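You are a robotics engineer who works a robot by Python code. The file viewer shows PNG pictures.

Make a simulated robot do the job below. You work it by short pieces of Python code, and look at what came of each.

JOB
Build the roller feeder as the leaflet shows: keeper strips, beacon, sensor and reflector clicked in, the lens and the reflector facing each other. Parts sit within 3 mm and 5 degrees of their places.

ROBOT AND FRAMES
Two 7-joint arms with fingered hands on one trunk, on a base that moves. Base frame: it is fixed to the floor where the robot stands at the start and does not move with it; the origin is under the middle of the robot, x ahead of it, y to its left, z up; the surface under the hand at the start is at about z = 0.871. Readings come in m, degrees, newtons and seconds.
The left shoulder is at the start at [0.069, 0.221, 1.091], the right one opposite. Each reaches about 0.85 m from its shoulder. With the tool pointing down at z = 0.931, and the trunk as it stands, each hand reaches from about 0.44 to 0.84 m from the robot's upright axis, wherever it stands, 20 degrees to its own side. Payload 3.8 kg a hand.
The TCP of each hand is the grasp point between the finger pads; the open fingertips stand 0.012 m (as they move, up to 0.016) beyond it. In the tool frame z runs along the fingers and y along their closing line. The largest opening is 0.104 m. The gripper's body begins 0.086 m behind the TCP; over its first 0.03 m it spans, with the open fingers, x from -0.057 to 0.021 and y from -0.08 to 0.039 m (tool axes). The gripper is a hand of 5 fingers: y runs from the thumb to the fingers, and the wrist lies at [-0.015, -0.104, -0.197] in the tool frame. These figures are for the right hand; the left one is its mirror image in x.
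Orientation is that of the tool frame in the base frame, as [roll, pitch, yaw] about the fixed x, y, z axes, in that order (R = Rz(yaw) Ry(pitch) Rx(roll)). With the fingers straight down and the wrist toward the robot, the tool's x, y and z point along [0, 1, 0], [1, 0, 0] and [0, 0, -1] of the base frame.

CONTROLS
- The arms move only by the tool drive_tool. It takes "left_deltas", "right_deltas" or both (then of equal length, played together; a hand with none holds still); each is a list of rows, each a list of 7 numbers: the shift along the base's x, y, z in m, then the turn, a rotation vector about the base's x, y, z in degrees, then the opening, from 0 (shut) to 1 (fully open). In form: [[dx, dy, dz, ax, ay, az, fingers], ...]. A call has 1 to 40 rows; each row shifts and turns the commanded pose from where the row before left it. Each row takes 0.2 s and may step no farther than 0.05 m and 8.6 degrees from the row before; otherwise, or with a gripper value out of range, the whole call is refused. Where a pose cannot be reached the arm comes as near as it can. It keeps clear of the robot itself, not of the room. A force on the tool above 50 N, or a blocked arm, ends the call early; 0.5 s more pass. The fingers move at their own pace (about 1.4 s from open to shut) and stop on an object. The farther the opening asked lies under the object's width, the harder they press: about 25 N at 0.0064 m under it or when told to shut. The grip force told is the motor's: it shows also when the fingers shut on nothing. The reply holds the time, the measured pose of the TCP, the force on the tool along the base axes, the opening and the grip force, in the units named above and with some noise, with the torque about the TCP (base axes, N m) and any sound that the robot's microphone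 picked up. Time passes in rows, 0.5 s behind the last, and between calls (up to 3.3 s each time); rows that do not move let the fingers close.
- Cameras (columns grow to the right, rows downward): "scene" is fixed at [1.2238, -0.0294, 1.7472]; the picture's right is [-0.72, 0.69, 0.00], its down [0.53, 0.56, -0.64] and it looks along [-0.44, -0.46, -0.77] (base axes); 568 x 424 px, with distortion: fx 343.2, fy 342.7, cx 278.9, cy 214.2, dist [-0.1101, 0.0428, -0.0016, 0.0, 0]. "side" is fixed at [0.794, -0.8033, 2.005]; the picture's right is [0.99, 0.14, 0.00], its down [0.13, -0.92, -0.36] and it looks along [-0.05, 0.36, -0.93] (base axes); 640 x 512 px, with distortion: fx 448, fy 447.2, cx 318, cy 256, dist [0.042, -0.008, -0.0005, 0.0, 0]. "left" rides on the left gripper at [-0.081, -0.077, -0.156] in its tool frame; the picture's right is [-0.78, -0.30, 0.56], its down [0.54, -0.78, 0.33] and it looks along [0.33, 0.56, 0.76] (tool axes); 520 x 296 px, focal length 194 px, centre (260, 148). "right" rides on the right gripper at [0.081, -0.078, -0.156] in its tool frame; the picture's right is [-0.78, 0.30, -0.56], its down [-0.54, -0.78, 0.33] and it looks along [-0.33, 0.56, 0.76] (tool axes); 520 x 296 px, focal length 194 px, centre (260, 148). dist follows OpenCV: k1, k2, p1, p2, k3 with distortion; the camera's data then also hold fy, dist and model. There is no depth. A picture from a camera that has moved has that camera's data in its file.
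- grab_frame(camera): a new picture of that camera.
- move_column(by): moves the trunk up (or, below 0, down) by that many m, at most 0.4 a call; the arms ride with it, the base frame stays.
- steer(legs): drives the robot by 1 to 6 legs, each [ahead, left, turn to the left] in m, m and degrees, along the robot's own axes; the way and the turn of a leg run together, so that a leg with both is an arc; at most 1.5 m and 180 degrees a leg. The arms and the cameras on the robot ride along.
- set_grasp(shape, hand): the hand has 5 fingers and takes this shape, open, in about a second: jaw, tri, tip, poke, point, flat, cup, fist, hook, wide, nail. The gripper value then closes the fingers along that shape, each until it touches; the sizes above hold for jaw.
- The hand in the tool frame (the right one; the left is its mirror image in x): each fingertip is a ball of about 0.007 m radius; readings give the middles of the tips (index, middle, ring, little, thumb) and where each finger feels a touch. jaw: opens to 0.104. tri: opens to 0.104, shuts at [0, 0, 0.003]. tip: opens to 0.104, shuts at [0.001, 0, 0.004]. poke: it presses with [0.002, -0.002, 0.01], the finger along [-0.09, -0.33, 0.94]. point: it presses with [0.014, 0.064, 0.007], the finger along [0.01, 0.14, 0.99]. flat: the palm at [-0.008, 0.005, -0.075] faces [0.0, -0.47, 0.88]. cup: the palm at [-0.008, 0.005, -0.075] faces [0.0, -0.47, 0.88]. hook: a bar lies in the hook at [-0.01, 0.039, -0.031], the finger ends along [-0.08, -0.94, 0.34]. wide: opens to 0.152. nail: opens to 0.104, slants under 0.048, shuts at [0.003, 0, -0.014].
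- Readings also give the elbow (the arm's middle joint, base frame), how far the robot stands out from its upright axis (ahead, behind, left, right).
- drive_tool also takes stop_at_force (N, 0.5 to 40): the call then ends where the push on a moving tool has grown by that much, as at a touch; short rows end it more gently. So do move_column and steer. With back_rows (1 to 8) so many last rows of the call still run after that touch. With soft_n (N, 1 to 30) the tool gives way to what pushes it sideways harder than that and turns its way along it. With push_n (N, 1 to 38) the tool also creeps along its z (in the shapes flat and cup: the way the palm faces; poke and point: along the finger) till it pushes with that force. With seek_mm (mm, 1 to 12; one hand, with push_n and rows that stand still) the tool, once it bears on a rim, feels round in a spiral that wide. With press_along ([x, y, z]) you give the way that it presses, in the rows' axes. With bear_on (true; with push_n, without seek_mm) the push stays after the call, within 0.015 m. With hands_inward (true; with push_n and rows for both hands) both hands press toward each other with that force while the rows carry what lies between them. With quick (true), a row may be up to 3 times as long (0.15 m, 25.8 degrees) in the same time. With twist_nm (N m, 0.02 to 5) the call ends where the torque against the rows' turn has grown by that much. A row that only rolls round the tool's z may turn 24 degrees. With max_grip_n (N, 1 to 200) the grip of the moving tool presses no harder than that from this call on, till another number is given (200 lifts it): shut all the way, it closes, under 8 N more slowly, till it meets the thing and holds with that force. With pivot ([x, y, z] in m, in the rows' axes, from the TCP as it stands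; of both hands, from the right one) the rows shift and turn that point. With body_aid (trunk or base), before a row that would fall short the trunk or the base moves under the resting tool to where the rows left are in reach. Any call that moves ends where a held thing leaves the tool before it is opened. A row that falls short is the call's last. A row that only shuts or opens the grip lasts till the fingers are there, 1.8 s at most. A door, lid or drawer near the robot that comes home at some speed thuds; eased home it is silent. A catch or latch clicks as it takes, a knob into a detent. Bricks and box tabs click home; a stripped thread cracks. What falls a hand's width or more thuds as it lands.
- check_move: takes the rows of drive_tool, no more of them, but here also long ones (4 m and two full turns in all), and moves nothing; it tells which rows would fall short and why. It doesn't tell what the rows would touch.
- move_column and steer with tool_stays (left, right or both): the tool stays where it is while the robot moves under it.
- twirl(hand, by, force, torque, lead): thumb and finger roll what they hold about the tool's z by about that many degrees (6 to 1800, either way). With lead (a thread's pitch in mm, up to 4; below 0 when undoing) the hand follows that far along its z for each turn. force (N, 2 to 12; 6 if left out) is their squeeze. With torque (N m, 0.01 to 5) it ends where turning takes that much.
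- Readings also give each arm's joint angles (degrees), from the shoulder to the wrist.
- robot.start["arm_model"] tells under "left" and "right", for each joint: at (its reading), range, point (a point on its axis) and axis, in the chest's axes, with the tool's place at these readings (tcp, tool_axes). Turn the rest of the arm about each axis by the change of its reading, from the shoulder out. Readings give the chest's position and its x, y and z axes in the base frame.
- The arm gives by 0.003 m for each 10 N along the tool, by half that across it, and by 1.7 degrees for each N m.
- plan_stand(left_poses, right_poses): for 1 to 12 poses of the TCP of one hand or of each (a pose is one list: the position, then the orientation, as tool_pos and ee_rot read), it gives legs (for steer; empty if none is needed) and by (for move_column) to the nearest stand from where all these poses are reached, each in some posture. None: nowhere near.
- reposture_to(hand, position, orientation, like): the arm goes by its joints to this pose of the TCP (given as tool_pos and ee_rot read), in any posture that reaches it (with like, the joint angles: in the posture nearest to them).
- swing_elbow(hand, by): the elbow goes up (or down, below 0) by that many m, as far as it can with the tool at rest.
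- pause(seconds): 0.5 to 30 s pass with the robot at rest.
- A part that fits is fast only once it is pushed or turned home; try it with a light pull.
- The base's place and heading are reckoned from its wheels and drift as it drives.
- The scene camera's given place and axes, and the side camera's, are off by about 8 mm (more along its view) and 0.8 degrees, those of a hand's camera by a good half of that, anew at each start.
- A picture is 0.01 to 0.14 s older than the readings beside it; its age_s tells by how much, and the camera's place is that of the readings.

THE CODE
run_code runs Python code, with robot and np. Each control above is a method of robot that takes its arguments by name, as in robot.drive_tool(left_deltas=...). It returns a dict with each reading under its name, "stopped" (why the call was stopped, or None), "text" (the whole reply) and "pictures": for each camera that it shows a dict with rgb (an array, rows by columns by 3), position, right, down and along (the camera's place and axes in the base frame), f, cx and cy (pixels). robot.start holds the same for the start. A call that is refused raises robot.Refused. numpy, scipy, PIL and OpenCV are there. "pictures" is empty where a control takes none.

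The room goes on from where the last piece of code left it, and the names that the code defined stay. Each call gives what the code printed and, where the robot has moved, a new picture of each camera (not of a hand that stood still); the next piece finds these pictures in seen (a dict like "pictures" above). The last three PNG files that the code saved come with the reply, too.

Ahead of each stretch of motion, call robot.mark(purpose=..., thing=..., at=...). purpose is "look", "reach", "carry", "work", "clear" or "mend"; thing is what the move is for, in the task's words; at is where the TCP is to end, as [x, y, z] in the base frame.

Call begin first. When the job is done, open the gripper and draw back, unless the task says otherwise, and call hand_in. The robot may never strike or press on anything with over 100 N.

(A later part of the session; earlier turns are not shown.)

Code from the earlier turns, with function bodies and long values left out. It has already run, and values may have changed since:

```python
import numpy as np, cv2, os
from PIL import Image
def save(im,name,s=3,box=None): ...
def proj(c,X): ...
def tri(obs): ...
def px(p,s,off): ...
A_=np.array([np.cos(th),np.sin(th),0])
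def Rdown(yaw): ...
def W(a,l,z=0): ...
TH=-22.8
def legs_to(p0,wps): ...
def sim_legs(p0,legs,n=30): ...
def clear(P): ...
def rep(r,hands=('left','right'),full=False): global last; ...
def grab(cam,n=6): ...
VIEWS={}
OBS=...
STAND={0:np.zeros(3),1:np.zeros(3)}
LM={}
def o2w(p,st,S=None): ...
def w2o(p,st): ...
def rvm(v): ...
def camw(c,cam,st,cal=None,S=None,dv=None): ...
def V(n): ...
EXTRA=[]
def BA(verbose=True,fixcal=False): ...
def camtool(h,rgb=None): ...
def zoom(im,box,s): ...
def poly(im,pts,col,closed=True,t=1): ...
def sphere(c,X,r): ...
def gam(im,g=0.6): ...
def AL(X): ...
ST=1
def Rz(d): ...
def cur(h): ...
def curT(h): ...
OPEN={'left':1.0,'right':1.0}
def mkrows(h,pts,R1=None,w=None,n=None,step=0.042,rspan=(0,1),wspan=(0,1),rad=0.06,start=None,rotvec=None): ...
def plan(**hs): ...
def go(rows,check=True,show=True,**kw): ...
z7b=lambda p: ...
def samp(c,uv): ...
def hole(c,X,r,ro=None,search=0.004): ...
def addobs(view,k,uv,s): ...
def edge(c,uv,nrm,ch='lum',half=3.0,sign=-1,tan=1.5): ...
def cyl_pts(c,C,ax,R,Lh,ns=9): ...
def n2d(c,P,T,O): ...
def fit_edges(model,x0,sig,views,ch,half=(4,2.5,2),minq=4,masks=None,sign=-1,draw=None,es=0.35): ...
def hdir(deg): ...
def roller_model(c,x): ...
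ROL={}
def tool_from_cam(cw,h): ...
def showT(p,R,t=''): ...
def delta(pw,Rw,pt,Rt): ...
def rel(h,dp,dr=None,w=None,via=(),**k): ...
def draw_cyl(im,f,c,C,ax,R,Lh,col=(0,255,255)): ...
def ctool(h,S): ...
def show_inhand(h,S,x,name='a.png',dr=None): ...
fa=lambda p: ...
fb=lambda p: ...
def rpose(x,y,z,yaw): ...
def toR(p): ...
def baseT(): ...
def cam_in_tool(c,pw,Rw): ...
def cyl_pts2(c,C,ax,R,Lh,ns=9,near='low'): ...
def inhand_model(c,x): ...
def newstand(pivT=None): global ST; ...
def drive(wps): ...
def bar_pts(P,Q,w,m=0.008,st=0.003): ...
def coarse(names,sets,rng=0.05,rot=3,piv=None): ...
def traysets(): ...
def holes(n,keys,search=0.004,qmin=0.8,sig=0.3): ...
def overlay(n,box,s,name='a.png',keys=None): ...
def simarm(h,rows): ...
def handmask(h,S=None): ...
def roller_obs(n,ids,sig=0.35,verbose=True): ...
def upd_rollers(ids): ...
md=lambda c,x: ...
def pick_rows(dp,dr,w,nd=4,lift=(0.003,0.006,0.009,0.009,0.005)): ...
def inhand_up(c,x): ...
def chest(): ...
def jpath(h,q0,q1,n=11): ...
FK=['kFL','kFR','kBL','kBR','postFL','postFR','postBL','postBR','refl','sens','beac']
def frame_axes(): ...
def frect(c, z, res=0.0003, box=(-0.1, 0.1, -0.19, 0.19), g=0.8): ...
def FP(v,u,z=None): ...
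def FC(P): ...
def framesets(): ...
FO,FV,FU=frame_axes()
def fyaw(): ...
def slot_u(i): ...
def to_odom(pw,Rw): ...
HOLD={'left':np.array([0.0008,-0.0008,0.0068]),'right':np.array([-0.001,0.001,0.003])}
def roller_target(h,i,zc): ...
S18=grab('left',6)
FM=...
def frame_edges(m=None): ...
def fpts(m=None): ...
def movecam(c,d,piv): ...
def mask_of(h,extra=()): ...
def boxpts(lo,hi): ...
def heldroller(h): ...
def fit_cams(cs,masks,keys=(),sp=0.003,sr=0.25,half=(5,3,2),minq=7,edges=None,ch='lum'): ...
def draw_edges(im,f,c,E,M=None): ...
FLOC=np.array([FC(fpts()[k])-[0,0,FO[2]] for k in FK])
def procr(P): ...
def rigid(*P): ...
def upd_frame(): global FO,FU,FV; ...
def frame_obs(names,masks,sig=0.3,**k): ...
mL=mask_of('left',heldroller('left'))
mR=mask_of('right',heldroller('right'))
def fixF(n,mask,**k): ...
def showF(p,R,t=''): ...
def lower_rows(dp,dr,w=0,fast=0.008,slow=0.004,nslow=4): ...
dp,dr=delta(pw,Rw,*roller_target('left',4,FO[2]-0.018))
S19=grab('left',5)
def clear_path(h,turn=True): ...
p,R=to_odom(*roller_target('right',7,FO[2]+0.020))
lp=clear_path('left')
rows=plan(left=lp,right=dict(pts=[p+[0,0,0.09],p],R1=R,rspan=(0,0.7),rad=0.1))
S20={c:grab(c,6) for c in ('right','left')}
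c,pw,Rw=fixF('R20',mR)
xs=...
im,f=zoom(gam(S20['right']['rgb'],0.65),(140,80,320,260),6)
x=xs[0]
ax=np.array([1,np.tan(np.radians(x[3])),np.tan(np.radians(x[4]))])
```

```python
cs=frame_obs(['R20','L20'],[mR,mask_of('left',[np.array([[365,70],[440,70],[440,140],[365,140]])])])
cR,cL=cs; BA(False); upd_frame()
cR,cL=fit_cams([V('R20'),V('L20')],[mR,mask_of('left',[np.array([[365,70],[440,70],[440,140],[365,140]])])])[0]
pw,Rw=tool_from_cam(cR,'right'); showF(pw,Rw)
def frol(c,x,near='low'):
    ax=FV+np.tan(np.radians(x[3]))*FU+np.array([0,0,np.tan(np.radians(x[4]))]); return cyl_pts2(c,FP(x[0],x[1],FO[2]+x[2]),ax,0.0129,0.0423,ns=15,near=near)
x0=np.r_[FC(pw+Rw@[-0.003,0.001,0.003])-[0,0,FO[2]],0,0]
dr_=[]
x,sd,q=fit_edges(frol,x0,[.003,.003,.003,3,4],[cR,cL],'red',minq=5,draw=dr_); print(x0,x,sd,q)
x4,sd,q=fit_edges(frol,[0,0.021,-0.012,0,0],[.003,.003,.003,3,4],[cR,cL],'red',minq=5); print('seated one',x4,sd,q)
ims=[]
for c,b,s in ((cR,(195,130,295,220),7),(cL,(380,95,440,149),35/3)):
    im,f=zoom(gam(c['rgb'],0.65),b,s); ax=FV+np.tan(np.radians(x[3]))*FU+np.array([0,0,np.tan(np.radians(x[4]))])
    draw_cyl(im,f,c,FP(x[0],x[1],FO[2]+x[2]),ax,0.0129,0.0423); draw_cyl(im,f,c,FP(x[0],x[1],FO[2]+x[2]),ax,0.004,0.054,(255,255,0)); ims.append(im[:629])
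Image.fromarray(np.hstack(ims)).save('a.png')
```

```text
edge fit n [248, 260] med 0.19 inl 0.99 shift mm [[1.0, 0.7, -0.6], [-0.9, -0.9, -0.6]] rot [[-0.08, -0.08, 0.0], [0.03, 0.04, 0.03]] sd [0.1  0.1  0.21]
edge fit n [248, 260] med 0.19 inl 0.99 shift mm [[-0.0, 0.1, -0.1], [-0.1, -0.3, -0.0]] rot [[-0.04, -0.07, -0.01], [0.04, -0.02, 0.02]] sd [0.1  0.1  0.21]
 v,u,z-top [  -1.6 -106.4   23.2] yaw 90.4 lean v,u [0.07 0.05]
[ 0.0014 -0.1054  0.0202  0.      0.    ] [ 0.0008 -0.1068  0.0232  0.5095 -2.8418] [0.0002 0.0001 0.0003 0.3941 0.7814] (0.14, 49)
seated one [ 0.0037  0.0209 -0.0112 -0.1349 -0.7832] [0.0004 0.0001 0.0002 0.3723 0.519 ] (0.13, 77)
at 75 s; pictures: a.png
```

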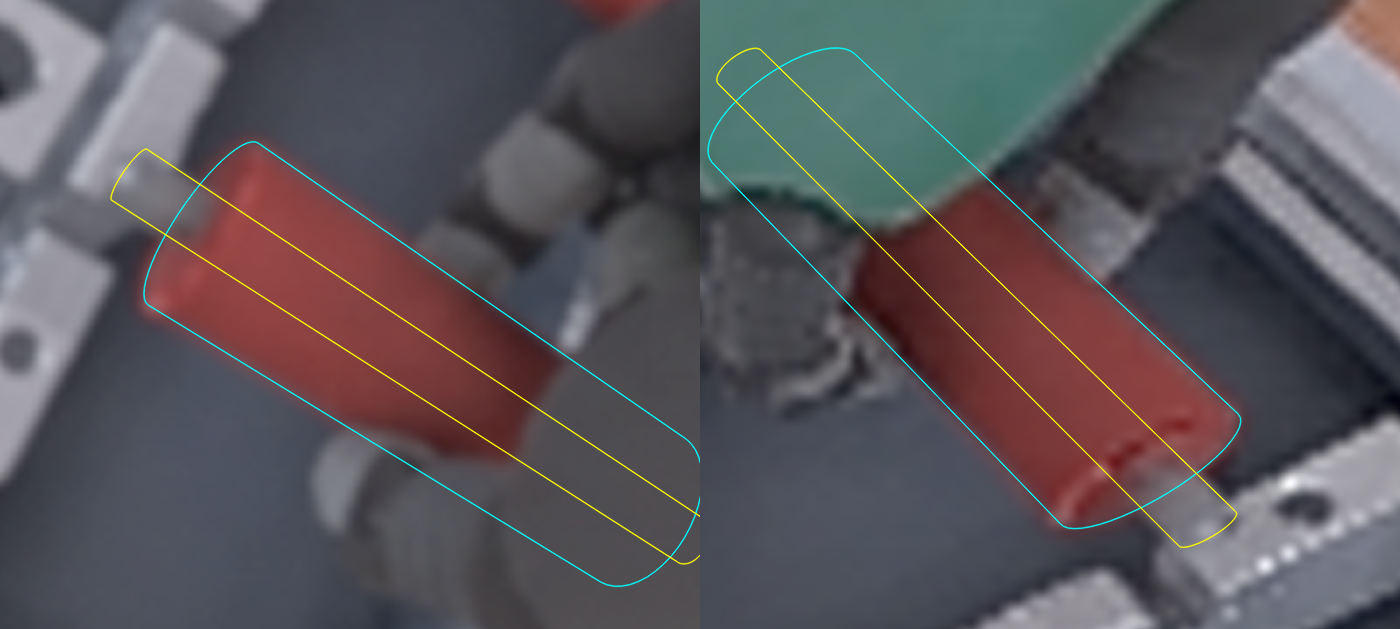

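```python
def place_delta(pw,Rw,x,target,lev=0.8):
    "x: roller (v,u,z,yaw,pitch) in frame; returns tool shift/turn in odom axes"
    C=FP(x[0],x[1],FO[2]+x[2]); Q=rvm(np.radians(x[4]*lev)*FU)@Rz(-x[3]*lev)
    return delta(pw,Rw,target+Q@(pw-C),Q@Rw)
x[0]+=0.0004
dp,dr=place_delta(pw,Rw,x,FP(0,slot_u(7),FO[2]-0.016)); print(dp,dr)
r=go({'right':lower_rows(dp,dr)},check=False,stop_at_force=3)
S21={c:grab(c,4) for c in ('right','left')}; VIEWS['R21']=(S21['right'],'right',ST)
c,pw,Rw=fixF('R21',mR)
cL2=dict(cL,rgb=S21['left']['rgb'],f32=S21['left']['f32'])
x,sd,q=fit_edges(frol,[0,slot_u(7),-0.011,0,0],[.001,.003,.004,3,4],[c,cL2],'red',minq=5); print(x,sd,q)
Image.fromarray(np.hstack([zoom(gam(S21['right']['rgb'],.65),(170,120,300,230),5)[0],zoom(gam(S21['left']['rgb'],.65),(365,90,443,156),25/3)[0][:550]])).save('a.png')
```

```text
[-0.0003  0.0021 -0.0393] [-0.8721 -2.0995 -0.4075]
t=77.7 stopped=None
 right: p=[0.4301, -0.8105, 0.9119] rot=[179.8, 2.2, 157.1] F=[-0.2, 0.4, 0.2] T=[0.0, 0.0, 0.01] w=0.0161 g=9.0 q=[70.1, 29.8, -69.8, 78.1, 94.1, -65.3, -50.8] el=[0.0813, -1.0103, 1.1074]
 right_touch: [[0.0011, 0.0151, -0.0163], [-0.0083, 0.0083, -0.0294], None, None, [0.0006, -0.0099, -0.0114]]
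 right joints allow a turn about the tool's z of: [220.0, -70.0]
  table right [ 0.678  -0.5718  0.9119 87.8721]
edge fit n [232] med 0.25 inl 0.96 shift mm [[-0.8, 0.2, -0.3]] rot [[0.07, -0.02, 0.08]] sd [0.11 0.08 0.17]
tool v,u,z-top [  -3.6 -103.9  -16.4] yaw 89.88 lean v,u [2.38 0.28]
[ 0.0033 -0.1039 -0.0015  5.3564 14.6715] [0.0003 0.0005 0.0007 1.2436 0.    ] (0.28, 23)
at 78 s; pictures: scene, right, side, a.png
```

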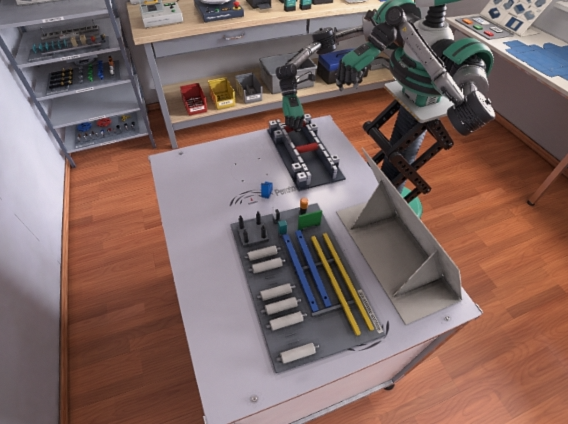

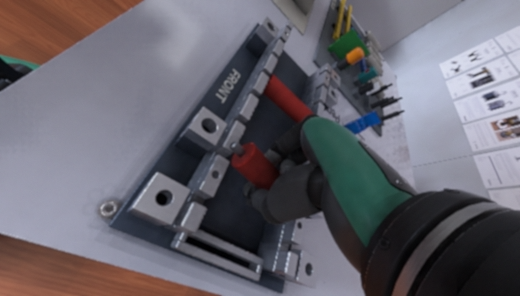

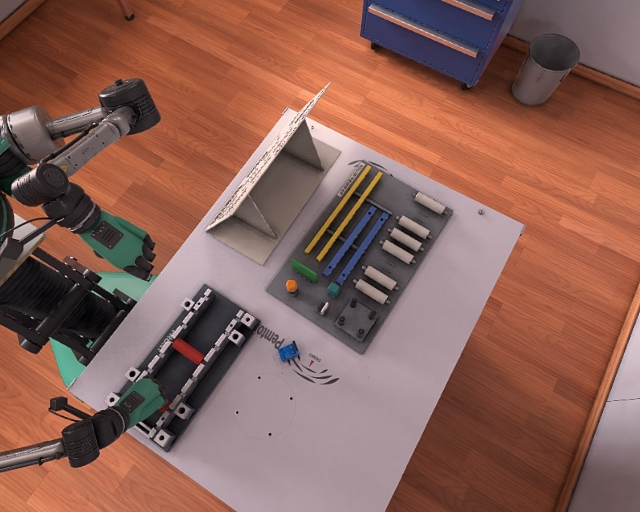

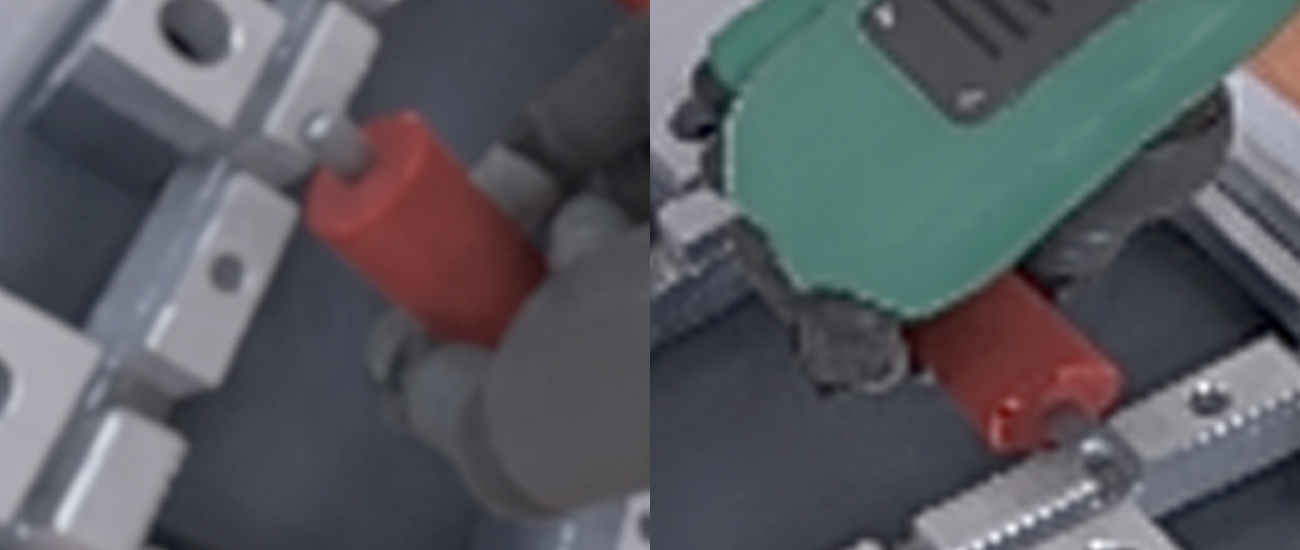

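```python
print(r['right_fingertips'])
fz=lambda P:((FC(P)-[0,0,FO[2]])*1e3).round(1)
e1,r1=tri([(c,px((367,175),5,(170,120))),(cL2,px((405,412),25/3,(365,90)))]); print('face',fz(e1),r1)
e2,r2=tri([(c,px((320,130),5,(170,120))),(cL2,px((452,455),25/3,(365,90)))]); print('tip',fz(e2),r2)
S22={k:grab(k,5) for k in ('side','scene')}; cS,cC=[camw(S22[k],k,None) for k in ('side','scene')]
ax0=(e1-e2)/np.linalg.norm(e1-e2); C0=e1+0.0423*ax0; print(fz(C0),ax0@FV,ax0@FU,ax0[2])
x0=np.r_[fz(C0)/1e3,np.degrees(np.arctan2(ax0@FU,ax0@FV)),np.degrees(np.arctan2(ax0[2],ax0@FV))]
x,sd,q=fit_edges(frol,x0,[.003,.003,.004,8,8],[c,cL2],'red',minq=8); print(x,sd,q)
ims=[]
for cc,b,s in ((c,(200,125,300,225),6),(cL2,(375,95,435,155),10),(cS,(135,385,175,425),15)):
    im,f=zoom(gam(cc['rgb'],0.65),b,s); ax=FV+np.tan(np.radians(x[3]))*FU+np.array([0,0,np.tan(np.radians(x[4]))])
    draw_cyl(im,f,cc,FP(x[0],x[1],FO[2]+x[2]),ax,0.0129,0.0423); draw_cyl(im,f,cc,FP(x[0],x[1],FO[2]+x[2]),ax,0.004,0.054,(255,255,0)); ims.append(im)
Image.fromarray(np.hstack(ims)).save('a.png')
```

```text
[[0.0013, 0.0059, 0.0005], [-0.0082, -0.0019, -0.058], [-0.0245, -0.0052, -0.0657], [-0.0375, -0.0049, -0.0716], [0.0016, -0.0095, 0.0009]]
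face [ -38.8 -101.7    9.1] [array([-0.56, -0.33]), array([-0.16, -0.27])]
tip [ -51.6 -101.9   12.4] [array([-1.36, -0.76]), array([-0.44, -0.62])]
[   2.2 -101.1   -1.4] 0.9686463275242774 0.013294136360318365 -0.24808780323136354
[  0.0019  -0.1036   0.0001  -2.5282 -13.4025] [0.0002 0.0004 0.0008 0.9465 1.6235] (0.09, 32)
at 78 s; pictures: a.png
```

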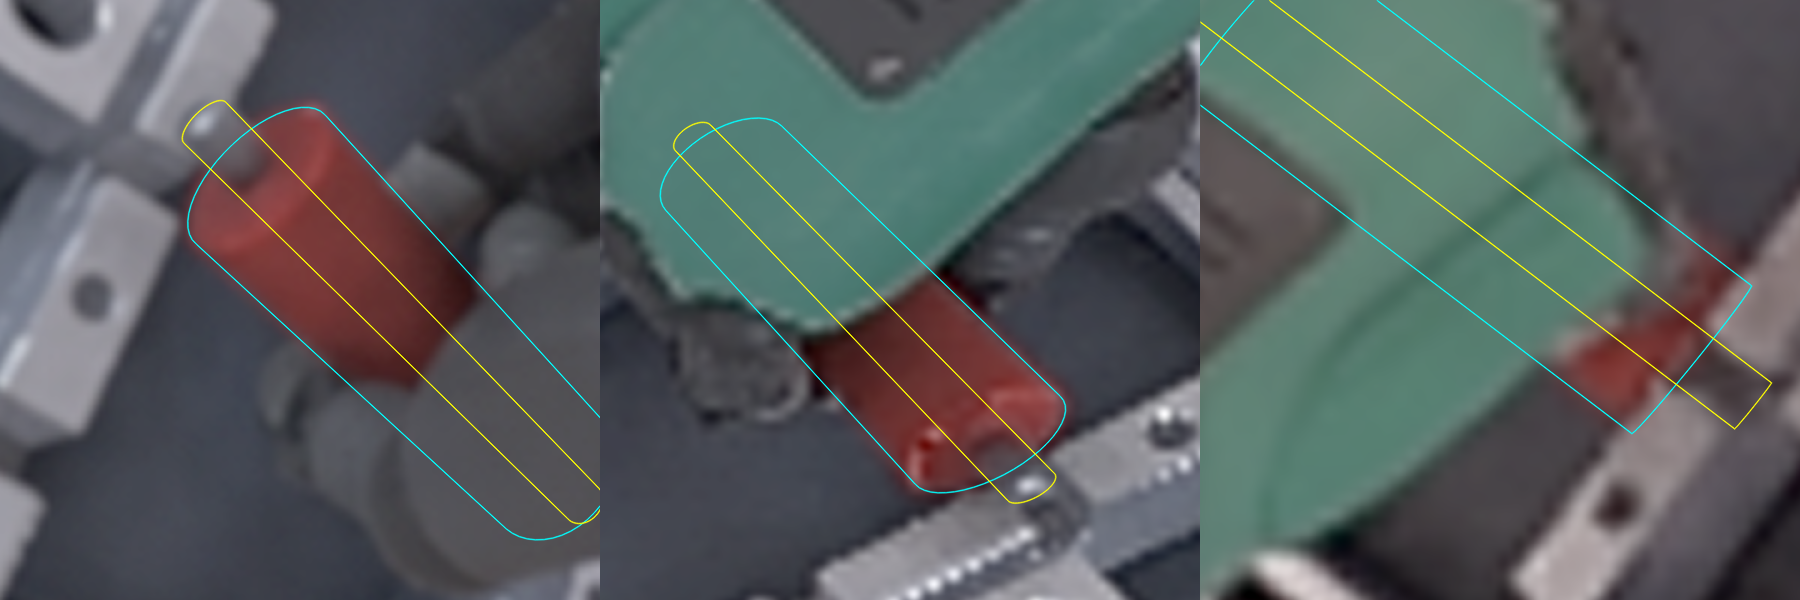

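```python
robot.mark(purpose='mend',thing='second red roller',at=list(cur('right')[0]))
d=Rz(-np.degrees(STAND[ST][2]))@(-0.0015*FU-0.0005*FV)
r=go({'right':[[*d,0,0,0,0.0]]+[[0,0,0,0,0,0,w] for w in (0.19,0.225,0.26,0.295,0.33)]},check=False)
S23={k:grab(k,4) for k in ('right','left')}; VIEWS['R23']=(S23['right'],'right',ST)
c,pw,Rw=fixF('R23',mR); cL2=dict(cL,rgb=S23['left']['rgb'],f32=S23['left']['f32'])
x,sd,q=fit_edges(frol,[0,slot_u(7),-0.011,0,0],[.001,.003,.004,3,4],[c,cL2],'red',minq=8); print(x,sd,q)
Image.fromarray(np.hstack([zoom(gam(S23['right']['rgb'],.65),(170,120,300,230),5)[0],zoom(gam(S23['left']['rgb'],.65),(365,90,443,156),25/3)[0][:550]])).save('a.png')
```

```text
t=80.8 stopped=None
 right: p=[0.4282, -0.8132, 0.9099] rot=[179.7, 2.2, 157.1] F=[-0.1, 0.3, 1.0] T=[0.01, -0.01, 0.0] w=0.0349 g=0.0 q=[70.0, 30.1, -69.7, 78.3, 94.1, -65.3, -50.8] el=[0.0812, -1.0122, 1.104]
 left_mean force: [-0.03, -0.11, 0.01]
 right_mean force: [-0.02, -0.08, -0.1]
 right joints allow a turn about the tool's z of: [220.0, -70.0]
  table right [ 0.6772 -0.575   0.9099 87.8759]
edge fit n [233] med 0.24 inl 0.97 shift mm [[0.0, -0.4, -0.2]] rot [[0.13, 0.04, -0.0]] sd [0.1  0.08 0.17]
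tool v,u,z-top [  -4.  -105.6  -16.6] yaw 89.87 lean v,u [2.44 0.32]
[ 0.0058 -0.1058 -0.0114  0.3405 -1.3264] [0.0003 0.0003 0.0006 0.6443 1.3493] (0.11, 39)
at 81 s; pictures: scene, right, side, a.png
```

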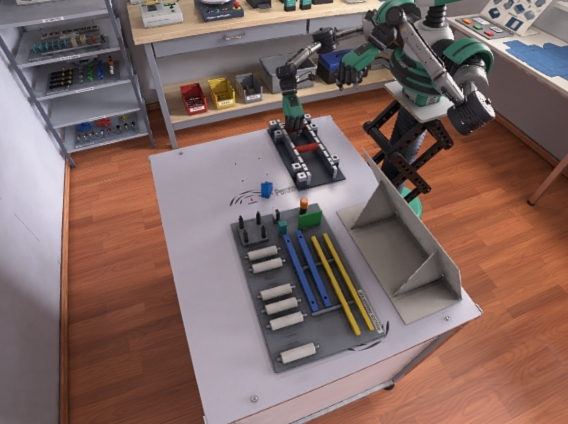

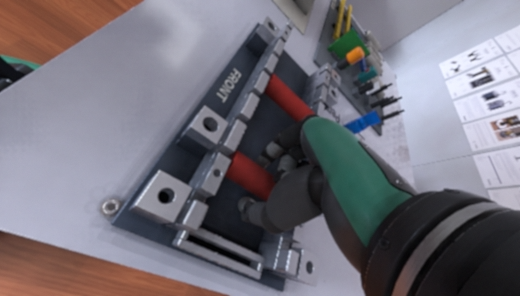

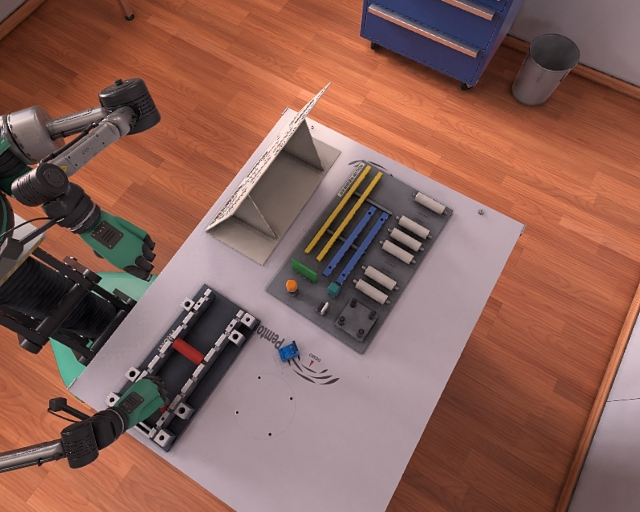

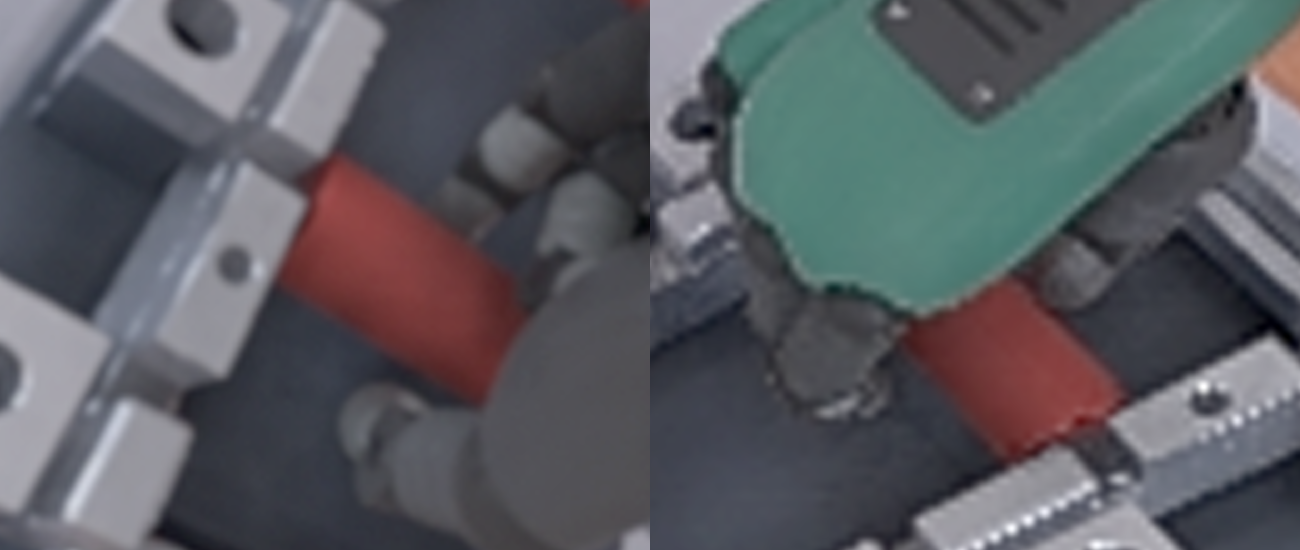

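```python
rp=clear_path('right'); 
robot.mark(purpose='clear',thing='second red roller',at=list(rp['pts'][-1]))
rows=plan(right=dict(rp,w=0.30,wspan=(0.3,0.6)))
r=go(rows); print(toR(r['right_elbow']),toR(r['left_elbow']))
S24={k:grab(k,4) for k in ('right','left','side')}; VIEWS['R24']=(S24['right'],'right',ST)
cs=frame_obs(['R24'],[mask_of('right')]); BA(False); upd_frame()
cS=camw(S24['side'],'side',None); cL2=dict(cL,rgb=S24['left']['rgb'],f32=S24['left']['f32'])
for i in (4,7): print(i,fit_edges(frol,[0,slot_u(i),-0.011,0,0],[.001,.003,.004,3,4],[cS,cL2],'red',minq=8))
Image.fromarray(frect(cS,FO[2]-0.005,res=0.0004)).save('a.png')
b=baseT(); print(b)
for wps in ([(0.2,0.65,-36),(1.16,0.63,-90)],):
    lg=legs_to(b,wps); print(np.round(lg,2).tolist(),clear(sim_legs(b,lg,12)).round(2))
```

```text
19 rows: every row is in reach
t=85.1 stopped=None
 right: p=[0.3009, -0.913, 1.2021] rot=[-179.7, 0.1, 68.4] F=[-0.3, -0.9, -0.1] T=[0.01, -0.01, -0.01] w=0.0323 g=0.0 q=[101.1, 54.8, -61.7, 118.7, 76.2, -100.4, 58.3] el=[-0.0114, -1.0853, 1.242]
 right joints allow a turn about the tool's z of: [130.0, -150.0]
  table right [ 0.5935 -0.7134  1.2021 -0.8361]
[ 0.223 -0.446  1.242] [0.223 0.447 1.236]
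edge fit n [303] med 0.35 inl 0.97 shift mm [[1.1, 0.1, 0.7]] rot [[-0.09, 0.05, 0.15]] sd [0.78 0.85 0.98]
4 (array([  0.0035,   0.0208,  -0.0091,  -0.1881, -15.6451]), array([0.0002, 0.0001, 0.0007, 0.2676, 0.9519]), (0.14, 78))
7 (array([  0.003 ,  -0.1049,  -0.0082,  -3.5458, -16.3752]), array([0.0003, 0.0002, 0.0006, 0.3129, 0.8791]), (0.14, 78))
[ 0.1459 -0.5367 -0.8171]
[[-0.33, 1.16, -35.18], [0.47, 0.88, -54.0]] [0.05 0.06 0.07 0.08 0.07 0.07 0.08 0.07 0.08 0.11 0.14 0.17 0.17 0.14 0.11 0.1  0.11 0.12 0.12 0.12 0.12 0.1  0.09 0.06]
at 85 s; pictures: scene, right, side, a.png
```

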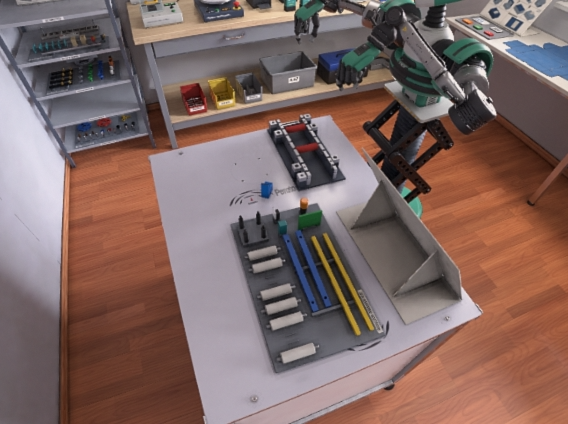

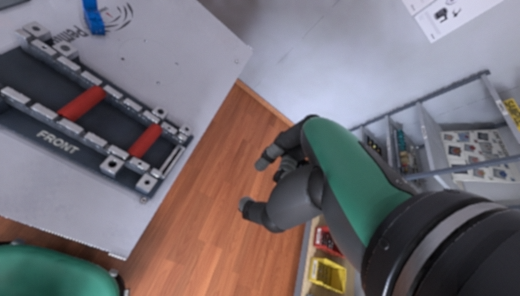

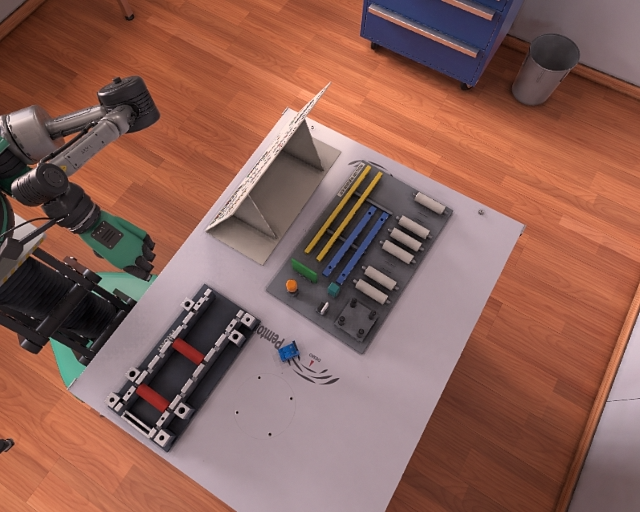

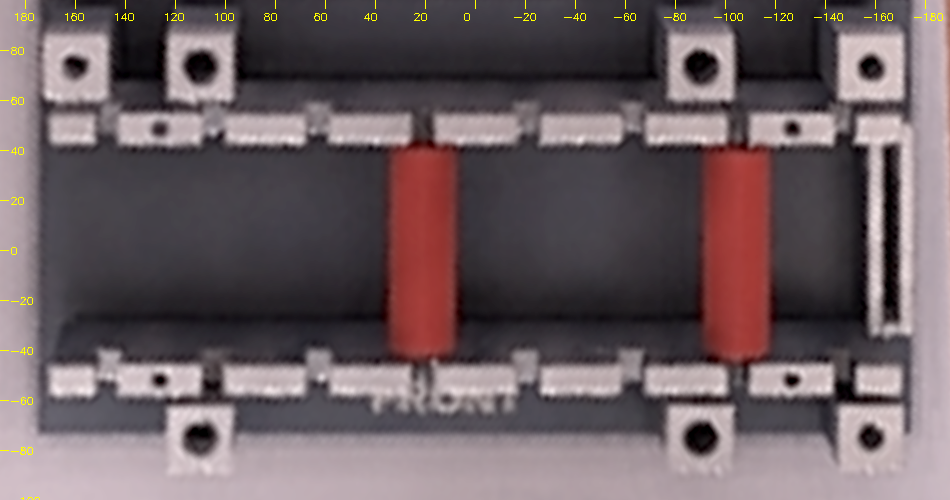

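```python
def frol_m(c,x):
    P,T,O=frol(c,x); k=np.r_[2:13,17:28]; return P[k],T[k],O[k]
cR=cs[0]
for i in (4,7): print(i,fit_edges(frol_m,[0,slot_u(i),-0.011,0,0],[1e-5,.003,.004,3,4],[cS,cL2,cR],'red',minq=8))
def frame_moved(S):
    a=fit_cams([V('side'),dict(V('side'),rgb=S['rgb'],f32=S['f32'])],[None,None],sp=0.003,sr=0.001)[0]
    return AL(a[0]['position']-a[1]['position'])*1e3
print(frame_moved(S24['side']))
robot.mark(purpose='reach',thing='white rollers',at=list(w2o(W(1.0,0.18,1.2),ST)))
r=drive([(0.2,0.65,-36),(1.16,0.635,-90)])
S25={k:grab(k,5) for k in ('right','left')}; VIEWS['R25']=(S25['right'],'right',ST); VIEWS['L25']=(S25['left'],'left',ST)
coarse(['R25','L25'],traysets(),rng=0.045,rot=4.5)
for n in ('R25','L25'): holes(n,['r1a','r1b','r2a','r2b']); roller_obs(n,[1,2,4,5,6,8])
BA(); print(baseT())
```

```text
4 (array([-0.    ,  0.0208, -0.0111, -0.3953,  0.0643]), array([0.    , 0.0001, 0.0005, 0.413 , 1.5922]), (0.14, 66))
7 (array([-0.    , -0.1054, -0.0104,  0.1763,  0.4384]), array([0.    , 0.0001, 0.0006, 0.4099, 1.9118]), (0.15, 66))
edge fit n [376, 380] med 0.12 inl 1.0 shift mm [[0.6, 0.1, 1.4], [0.6, 0.0, 1.3]] rot [[0.0, 0.0, 0.0], [0.0, 0.0, 0.0]] sd [0.25 0.11 0.72]
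[0.0354 0.0545 0.1672]
legs [[-0.329, 1.161, -35.183], [0.466, 0.881, -54.0]] clear 0.046
t=97.7 stopped=None
 cut short: leg 2
base [  1.1884   0.6423 -90.3171]
coarse shift [0.0335 0.0065 0.85  ]
R25 holes [('r1a', [0.9, -0.2]), ('r1b', [0.7, -0.2]), ('r2a', [0.8, -0.3]), ('r2b', [0.9, 0.2])]
R25 [(1, [-2.3, -2.8], np.float64(0.2)), (2, [-2.1, -2.4], np.float64(-0.6)), (4, [-1.5, -2.0], np.float64(-0.2)), (5, [-1.4, -2.7], np.float64(-0.3)), (6, [-1.3, -2.6], np.float64(-0.3)), (8, [-0.0, -2.5], np.float64(-0.1))]
L25 holes [('r2b', [-0.2, -1.1])]
L25 [(1, [-0.8, -4.2], np.float64(-0.2)), (2, [0.4, -3.9], np.float64(-0.5)), (4, [-0.1, -3.3], np.float64(-0.2)), (5, [0.1, -3.9], np.float64(-0.7)), (6, [0.2, -3.7], np.float64(-0.1))]
rms 0.49377894753376184
side [ 3.8  6.3 -0. ] [ 0.2  -0.42  0.09] +- [3.4 3.4 1.4] [0.15 0.15 0.18]
scene [-1.9  2.  -3.3] [-0.26  0.24 -0.44] +- [3.  2.2 1.8] [0.09 0.16 0.18]
left [ 4.1 -5.2 -4.8] [-0.23  0.36  0.51] +- [0.5 0.5 0.7] [0.07 0.07 0.09]
right [ 3.  -0.4 -8.4] [-0.17  0.17 -0.61] +- [0.5 0.5 0.7] [0.08 0.07 0.08]
stand 2 [-28.4  -2.2] -0.88
stand 3 [-25.6  21.2] -2.02
stand 4 [-42.6 -13.9] -2.62
 bad L3 [('rol5a', array([-1.4, -0.2]))]
[  1.167    0.6217 -90.9174]
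at 98 s; pictures: scene, right, left, side
```

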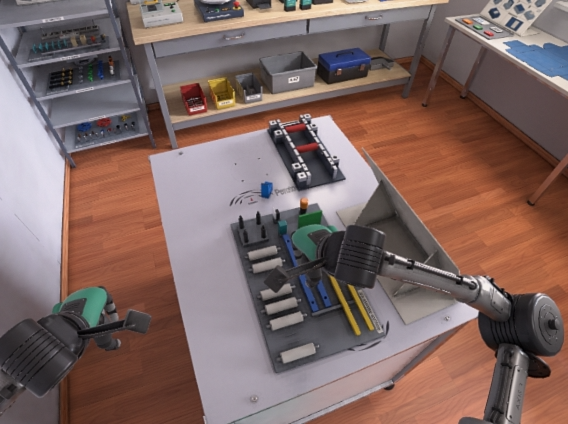

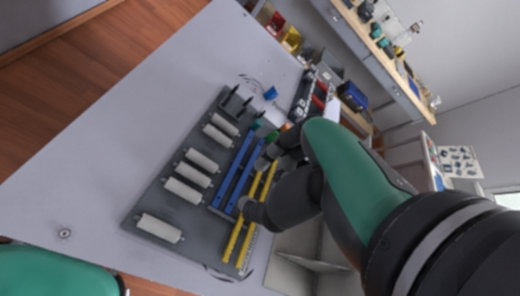

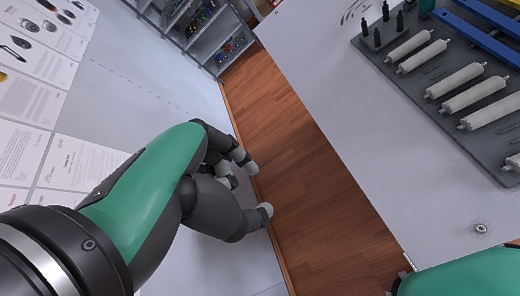

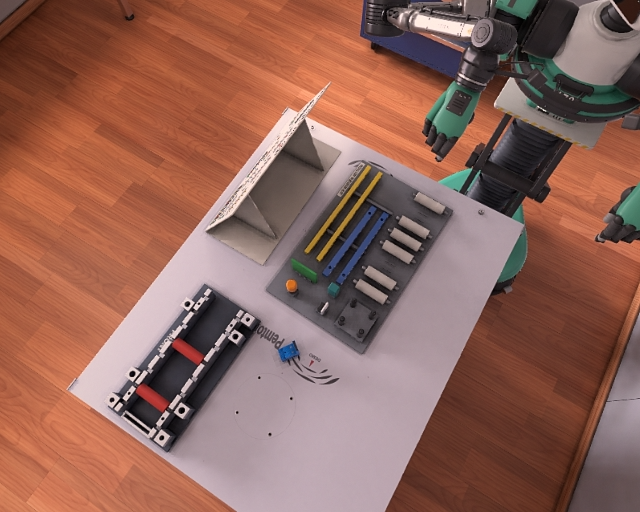

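```python
upd_frame(); upd_rollers([1,2,4,5,6,8]); LEFTROL=[1,2,4,5,6,8]
def Rxt(d): return rvm(np.array([np.radians(d),0,0]))
def pick_pose(h,i,dz,tilt=0,zc=0.0062):
    "tool pose (world) that has the roller's axis at (0,0,zc), lifted by dz; tilt>0 raises the finger side"
    x=ROL[i]; R=Rdown(-90+x[3]+TH)@Rxt(-tilt)
    return W(x[0],x[1],ZROL)-R@[0,0,zc]+[0,0,dz],R
ZROL=np.mean([ROL[i][2] for i in LEFTROL]); print(ZROL,[ROL[i][:4] for i in LEFTROL])
for i in LEFTROL: ROL[i][3]=0.5*ROL[i][3]+0.5*-2.85 if i!=2 else ROL[i][3]
_,Rt=pick_pose('right',4,0,5); print('finger side rises',(Rt@[0,1,0])[2])
def tray_fix(h,name):
    S=grab(h,5); VIEWS[name]=(S,h,ST); c=V(name); mk=handmask(h)
    def E(m):
        L=[cyl_pts2(c,W(ROL[i][0],ROL[i][1],ZROL),hdir(ROL[i][3]),0.0129,0.0423,near='up') for i in LEFTROL]
        return tuple(np.vstack([l[k] for l in L]) for k in range(3))
    cs,_,M=fit_cams([c],[mk],sp=0.0015,sr=0.15,edges=E,half=(4,2.5,2),minq=5)
    pw,Rw=tool_from_cam(cs[0],h); showT(pw,Rw,'vis'); print('   read',curT(h)); return cs[0],pw,Rw,S
def roller_pic(h,c,S,ids,name='a.png'):
    im,f=zoom(gam(S['rgb'],0.6),(200,120,350,270) if h=='left' else (170,120,320,270),4)
    for i in ids: x=ROL[i]; draw_cyl(im,f,c,W(x[0],x[1],ZROL),hdir(x[3]),0.0129,0.0423)
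    for X in np.array(last[h+'_fingertips'])[[0,4]]: poly(im,f(sphere(camtool(h),X,0.007)),(255,255,0))
    Image.fromarray(im).save(name)
p,R=to_odom(*pick_pose('right',4,0.024))
robot.mark(purpose='reach',thing='white roller',at=list(p-[0,0,0.024]))
rows=plan(right=dict(pts=[p+[0,0,0.10],p],R1=R,w=0.29,rspan=(0,0.7),rad=0.1)); simarm('right',rows['right'])
r=go(rows); print(AL(o2w(r['right_elbow'],ST)))
c,pw,Rw,S=tray_fix('right','R26'); roller_pic('right',c,S,LEFTROL); print(ROL[4])
```

```text
0.8899726029627127 [array([ 0.9861, -0.083 ,  0.89  , -2.4957]), array([ 0.9886, -0.0389,  0.8899, -3.0216]), array([ 0.9928,  0.0496,  0.89  , -2.9548]), array([ 0.9951,  0.0935,  0.8899, -2.7016]), array([ 0.9969,  0.1376,  0.89  , -2.7596]), array([ 1.0011,  0.2261,  0.89  , -2.9413])]
finger side rises 0.08715574274765817
 sim right elbow end [0.746 0.382 1.139] min z 1.139 leaflet dist elbow 0.148 forearm 0.148 q [ 76.  47. -81. 100.  44. -67.  62.]
10 rows: every row is in reach
t=100.7 stopped=None
 right: p=[0.9784, -0.3329, 0.9217] rot=[-179.8, 0.1, -23.0] F=[0.4, -0.3, 0.3] T=[0.0, -0.01, 0.04] w=0.032 g=0.0 q=[75.6, 46.5, -80.1, 99.7, 44.7, -68.0, 61.0] el=[0.8604, 0.0634, 1.1403]
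 right joints allow a turn about the tool's z of: [130.0, -130.0]
  table right [  0.9936   0.0504   0.9217 -92.8178]
[0.7461 0.3817 1.1403]
edge fit n [105] med 0.35 inl 0.97 shift mm [[-2.2, -0.2, -0.0]] rot [[-0.1, 0.04, -0.25]] sd [0.17 0.15 0.28]
vis a,l,z [0.9916 0.0499 0.9214] yaw -93.08 lean a,l [-0.13  0.16]
   read [  0.9936   0.0504   0.9217 -92.8178]
[ 0.9928  0.0496  0.89   -2.9024  0.0131  0.0417]
at 101 s; pictures: scene, right, side, a.png
```

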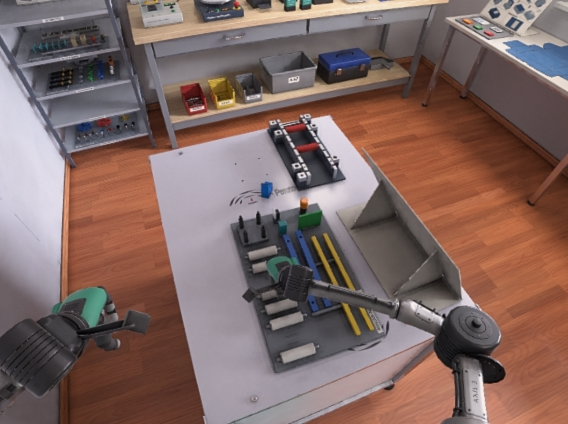

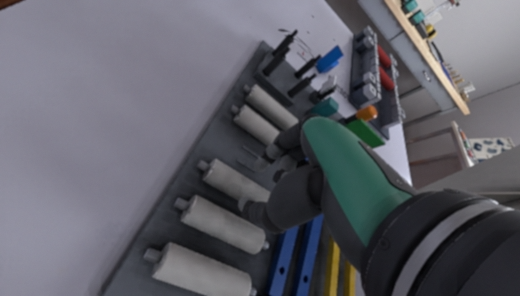

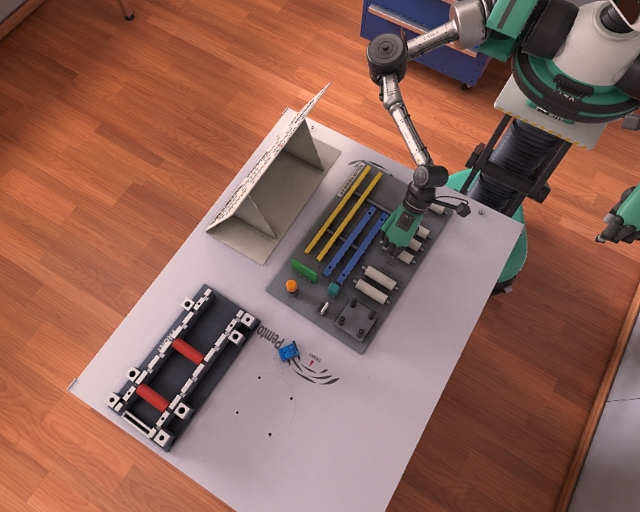

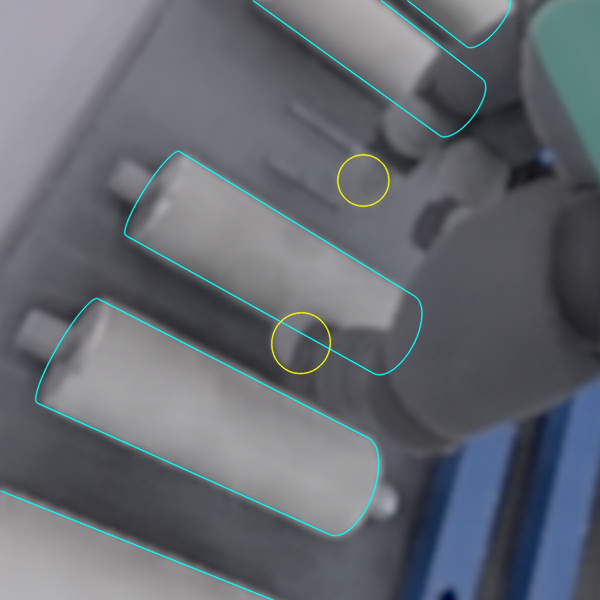

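```python
def do_pick(h,i,pw,Rw,tilt=0,w=0.258,zc=0.0062):
    dp,dr=delta(pw,Rw,*pick_pose(h,i,0,tilt,zc)); print('delta',dp,dr)
    rows=pick_rows(dp,dr*0.7,w,nd=5,lift=())
    r=go({h:rows},max_grip_n=9,check=False); print(r[h+'_fingertips'][0],r[h+'_fingertips'][4])
    return r['stopped'] is None and r[h+'_width']>0.017
def park(h,y=0.17,yaw=None):
    p0,_=cur(h); s=1 if h=='left' else -1; p,R=rpose(0.45,s*y,1.2,-s*90 if yaw is None else yaw)
    return dict(pts=[p0+[0,0,0.12],p],R1=R,rspan=(0.17,1),rad=0.07)
pw2=pw+0.0008*A_
ok=do_pick('right',4,pw2,Rw); print(ok)
S=grab('right',4); save(gam(S['rgb'],0.6),'a.png',4,(170,120,320,270))
```

```text
delta [ 0.0003 -0.0004 -0.0252] [-0.1947 -0.0647  0.175 ]
t=103.1 stopped=None
 right: p=[0.9788, -0.3345, 0.8947] rot=[179.9, 0.4, -23.0] F=[-0.2, 0.7, 0.4] T=[0.0, -0.01, -0.02] w=0.0213 g=8.8 q=[73.0, 45.8, -81.0, 98.4, 41.5, -65.5, 62.3] el=[0.8627, 0.0645, 1.1253]
 left_mean force: [-0.08, -0.08, -0.03]
 right_mean force: [0.15, -0.14, 0.02]
 right_touch: [[0.0014, 0.0133, 0.0031], None, None, None, [-0.0003, -0.0132, 0.0019]]
 right joints allow a turn about the tool's z of: [120.0, -120.0]
  table right [  0.9946   0.0491   0.8947 -92.8167]
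[0.0005, 0.0167, 0.0042] [0.0005, -0.0178, 0.0029]
True
at 103 s; pictures: scene, right, side, a.png
```

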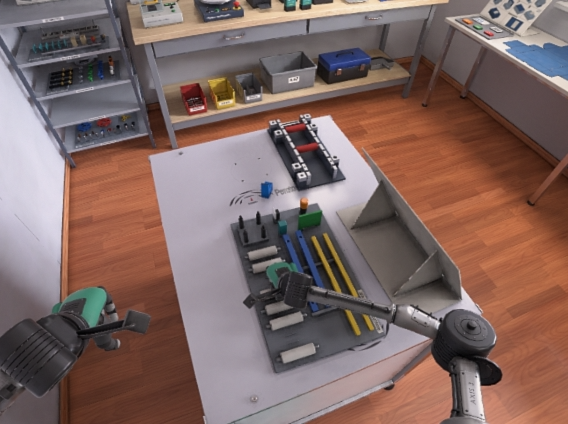

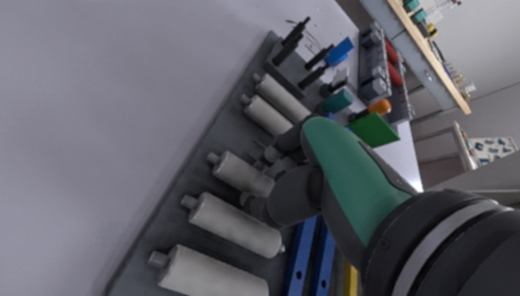

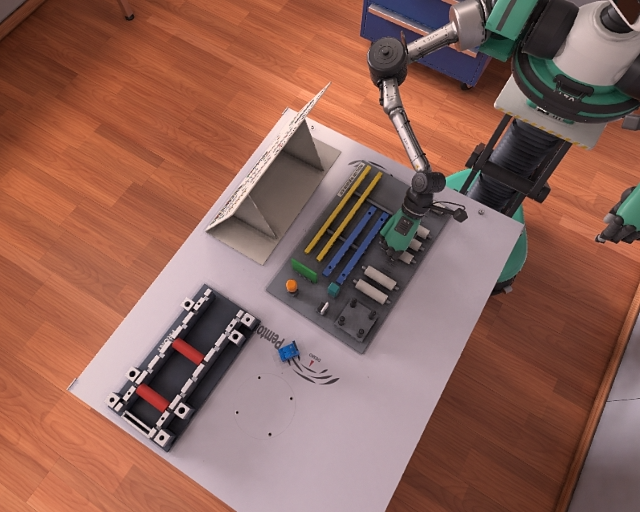

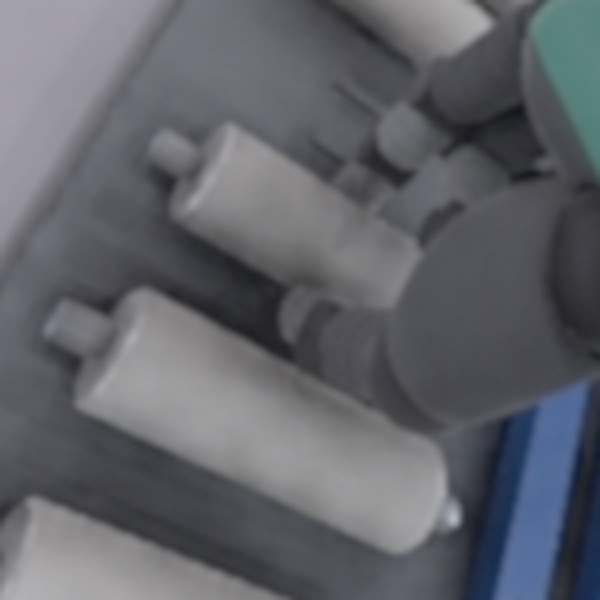

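```python
def stagger(first,second,delay):
    (h1,k1),(h2,k2)=first,second; a=mkrows(h1,**k1); b=mkrows(h2,**k2); n=max(len(a),delay+len(b))
    a=mkrows(h1,**dict(k1,n=max(len(a),n-3))); b=mkrows(h2,**dict(k2,n=n-delay))
    a=np.vstack([a]+[[0]*6+[a[-1,6]]]*(n-len(a))); b=np.vstack([[0]*6+[OPEN[h2]]]*delay+[b]); return {h1:a,h2:b}
LEFTROL.remove(4)
p,R=to_odom(*pick_pose('left',8,0.024))
pk=park('right',0.26); robot.mark(purpose='carry',thing='white rollers',at=list(pk['pts'][-1]))
rows=stagger(('right',pk),('left',dict(pts=[p+[0,0,0.07]+0.05*A_,p],R1=R,w=0.29,rspan=(0,0.7),rad=0.1)),9)
for h in rows: simarm(h,rows[h])
r=go(rows)
c,pw,Rw,S=tray_fix('left','L27'); roller_pic('left',c,S,LEFTROL); print(ROL[8])
```

```text
sim right elbow end [0.699 0.424 1.221] min z 1.129 leaflet dist elbow 0.147 forearm 0.147 q [  94.   59.  -57.   87.  121. -102.  -50.]
 sim left elbow end [1.349 0.299 1.138] min z 1.138 leaflet dist elbow 0.693 forearm 0.371 q [ 82.  -0. -95.  99.  40. -93.  97.]
22 rows: every row is in reach
t=108.0 stopped=None
 right: p=[0.9328, -0.1798, 1.2006] rot=[179.8, -0.6, 68.7] F=[0.2, 0.0, 0.0] T=[0.01, -0.01, -0.01] w=0.0205 g=8.6 q=[93.7, 59.2, -55.7, 86.9, 121.1, -102.4, -49.2] el=[0.8289, 0.118, 1.2176]
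 left: p=[1.0455, -0.1703, 0.9205] rot=[-180.0, -0.1, -22.9] F=[-0.4, 0.0, -0.1] T=[0.0, 0.0, 0.04] w=0.0287 g=0.1 q=[81.4, -0.4, -94.0, 98.3, 39.6, -93.2, 97.1] el=[1.394, -0.223, 1.1358]
 right_touch: [[0.0008, 0.0134, 0.0029], None, None, None, [-0.0007, -0.0131, 0.0019]]
 left joints allow a turn about the tool's z of: [170.0, -60.0]
 right joints allow a turn about the tool's z of: [220.0, -40.0]
  table right [ 0.898   0.1784  1.2006 -1.1195]
  table left [  1.0005   0.2262   0.9205 -92.7174]
edge fit n [93] med 0.26 inl 0.9 shift mm [[-0.3, 2.1, -0.9]] rot [[0.17, -0.02, -0.37]] sd [0.26 0.44 0.74]
vis a,l,z [1.0011 0.2274 0.9212] yaw -93.16 lean a,l [0.24 0.08]
   read [  1.0005   0.2262   0.9205 -92.7174]
[ 1.0011  0.2261  0.89   -2.8956  0.013   0.0425]
at 108 s; pictures: scene, right, left, side, a.png
```

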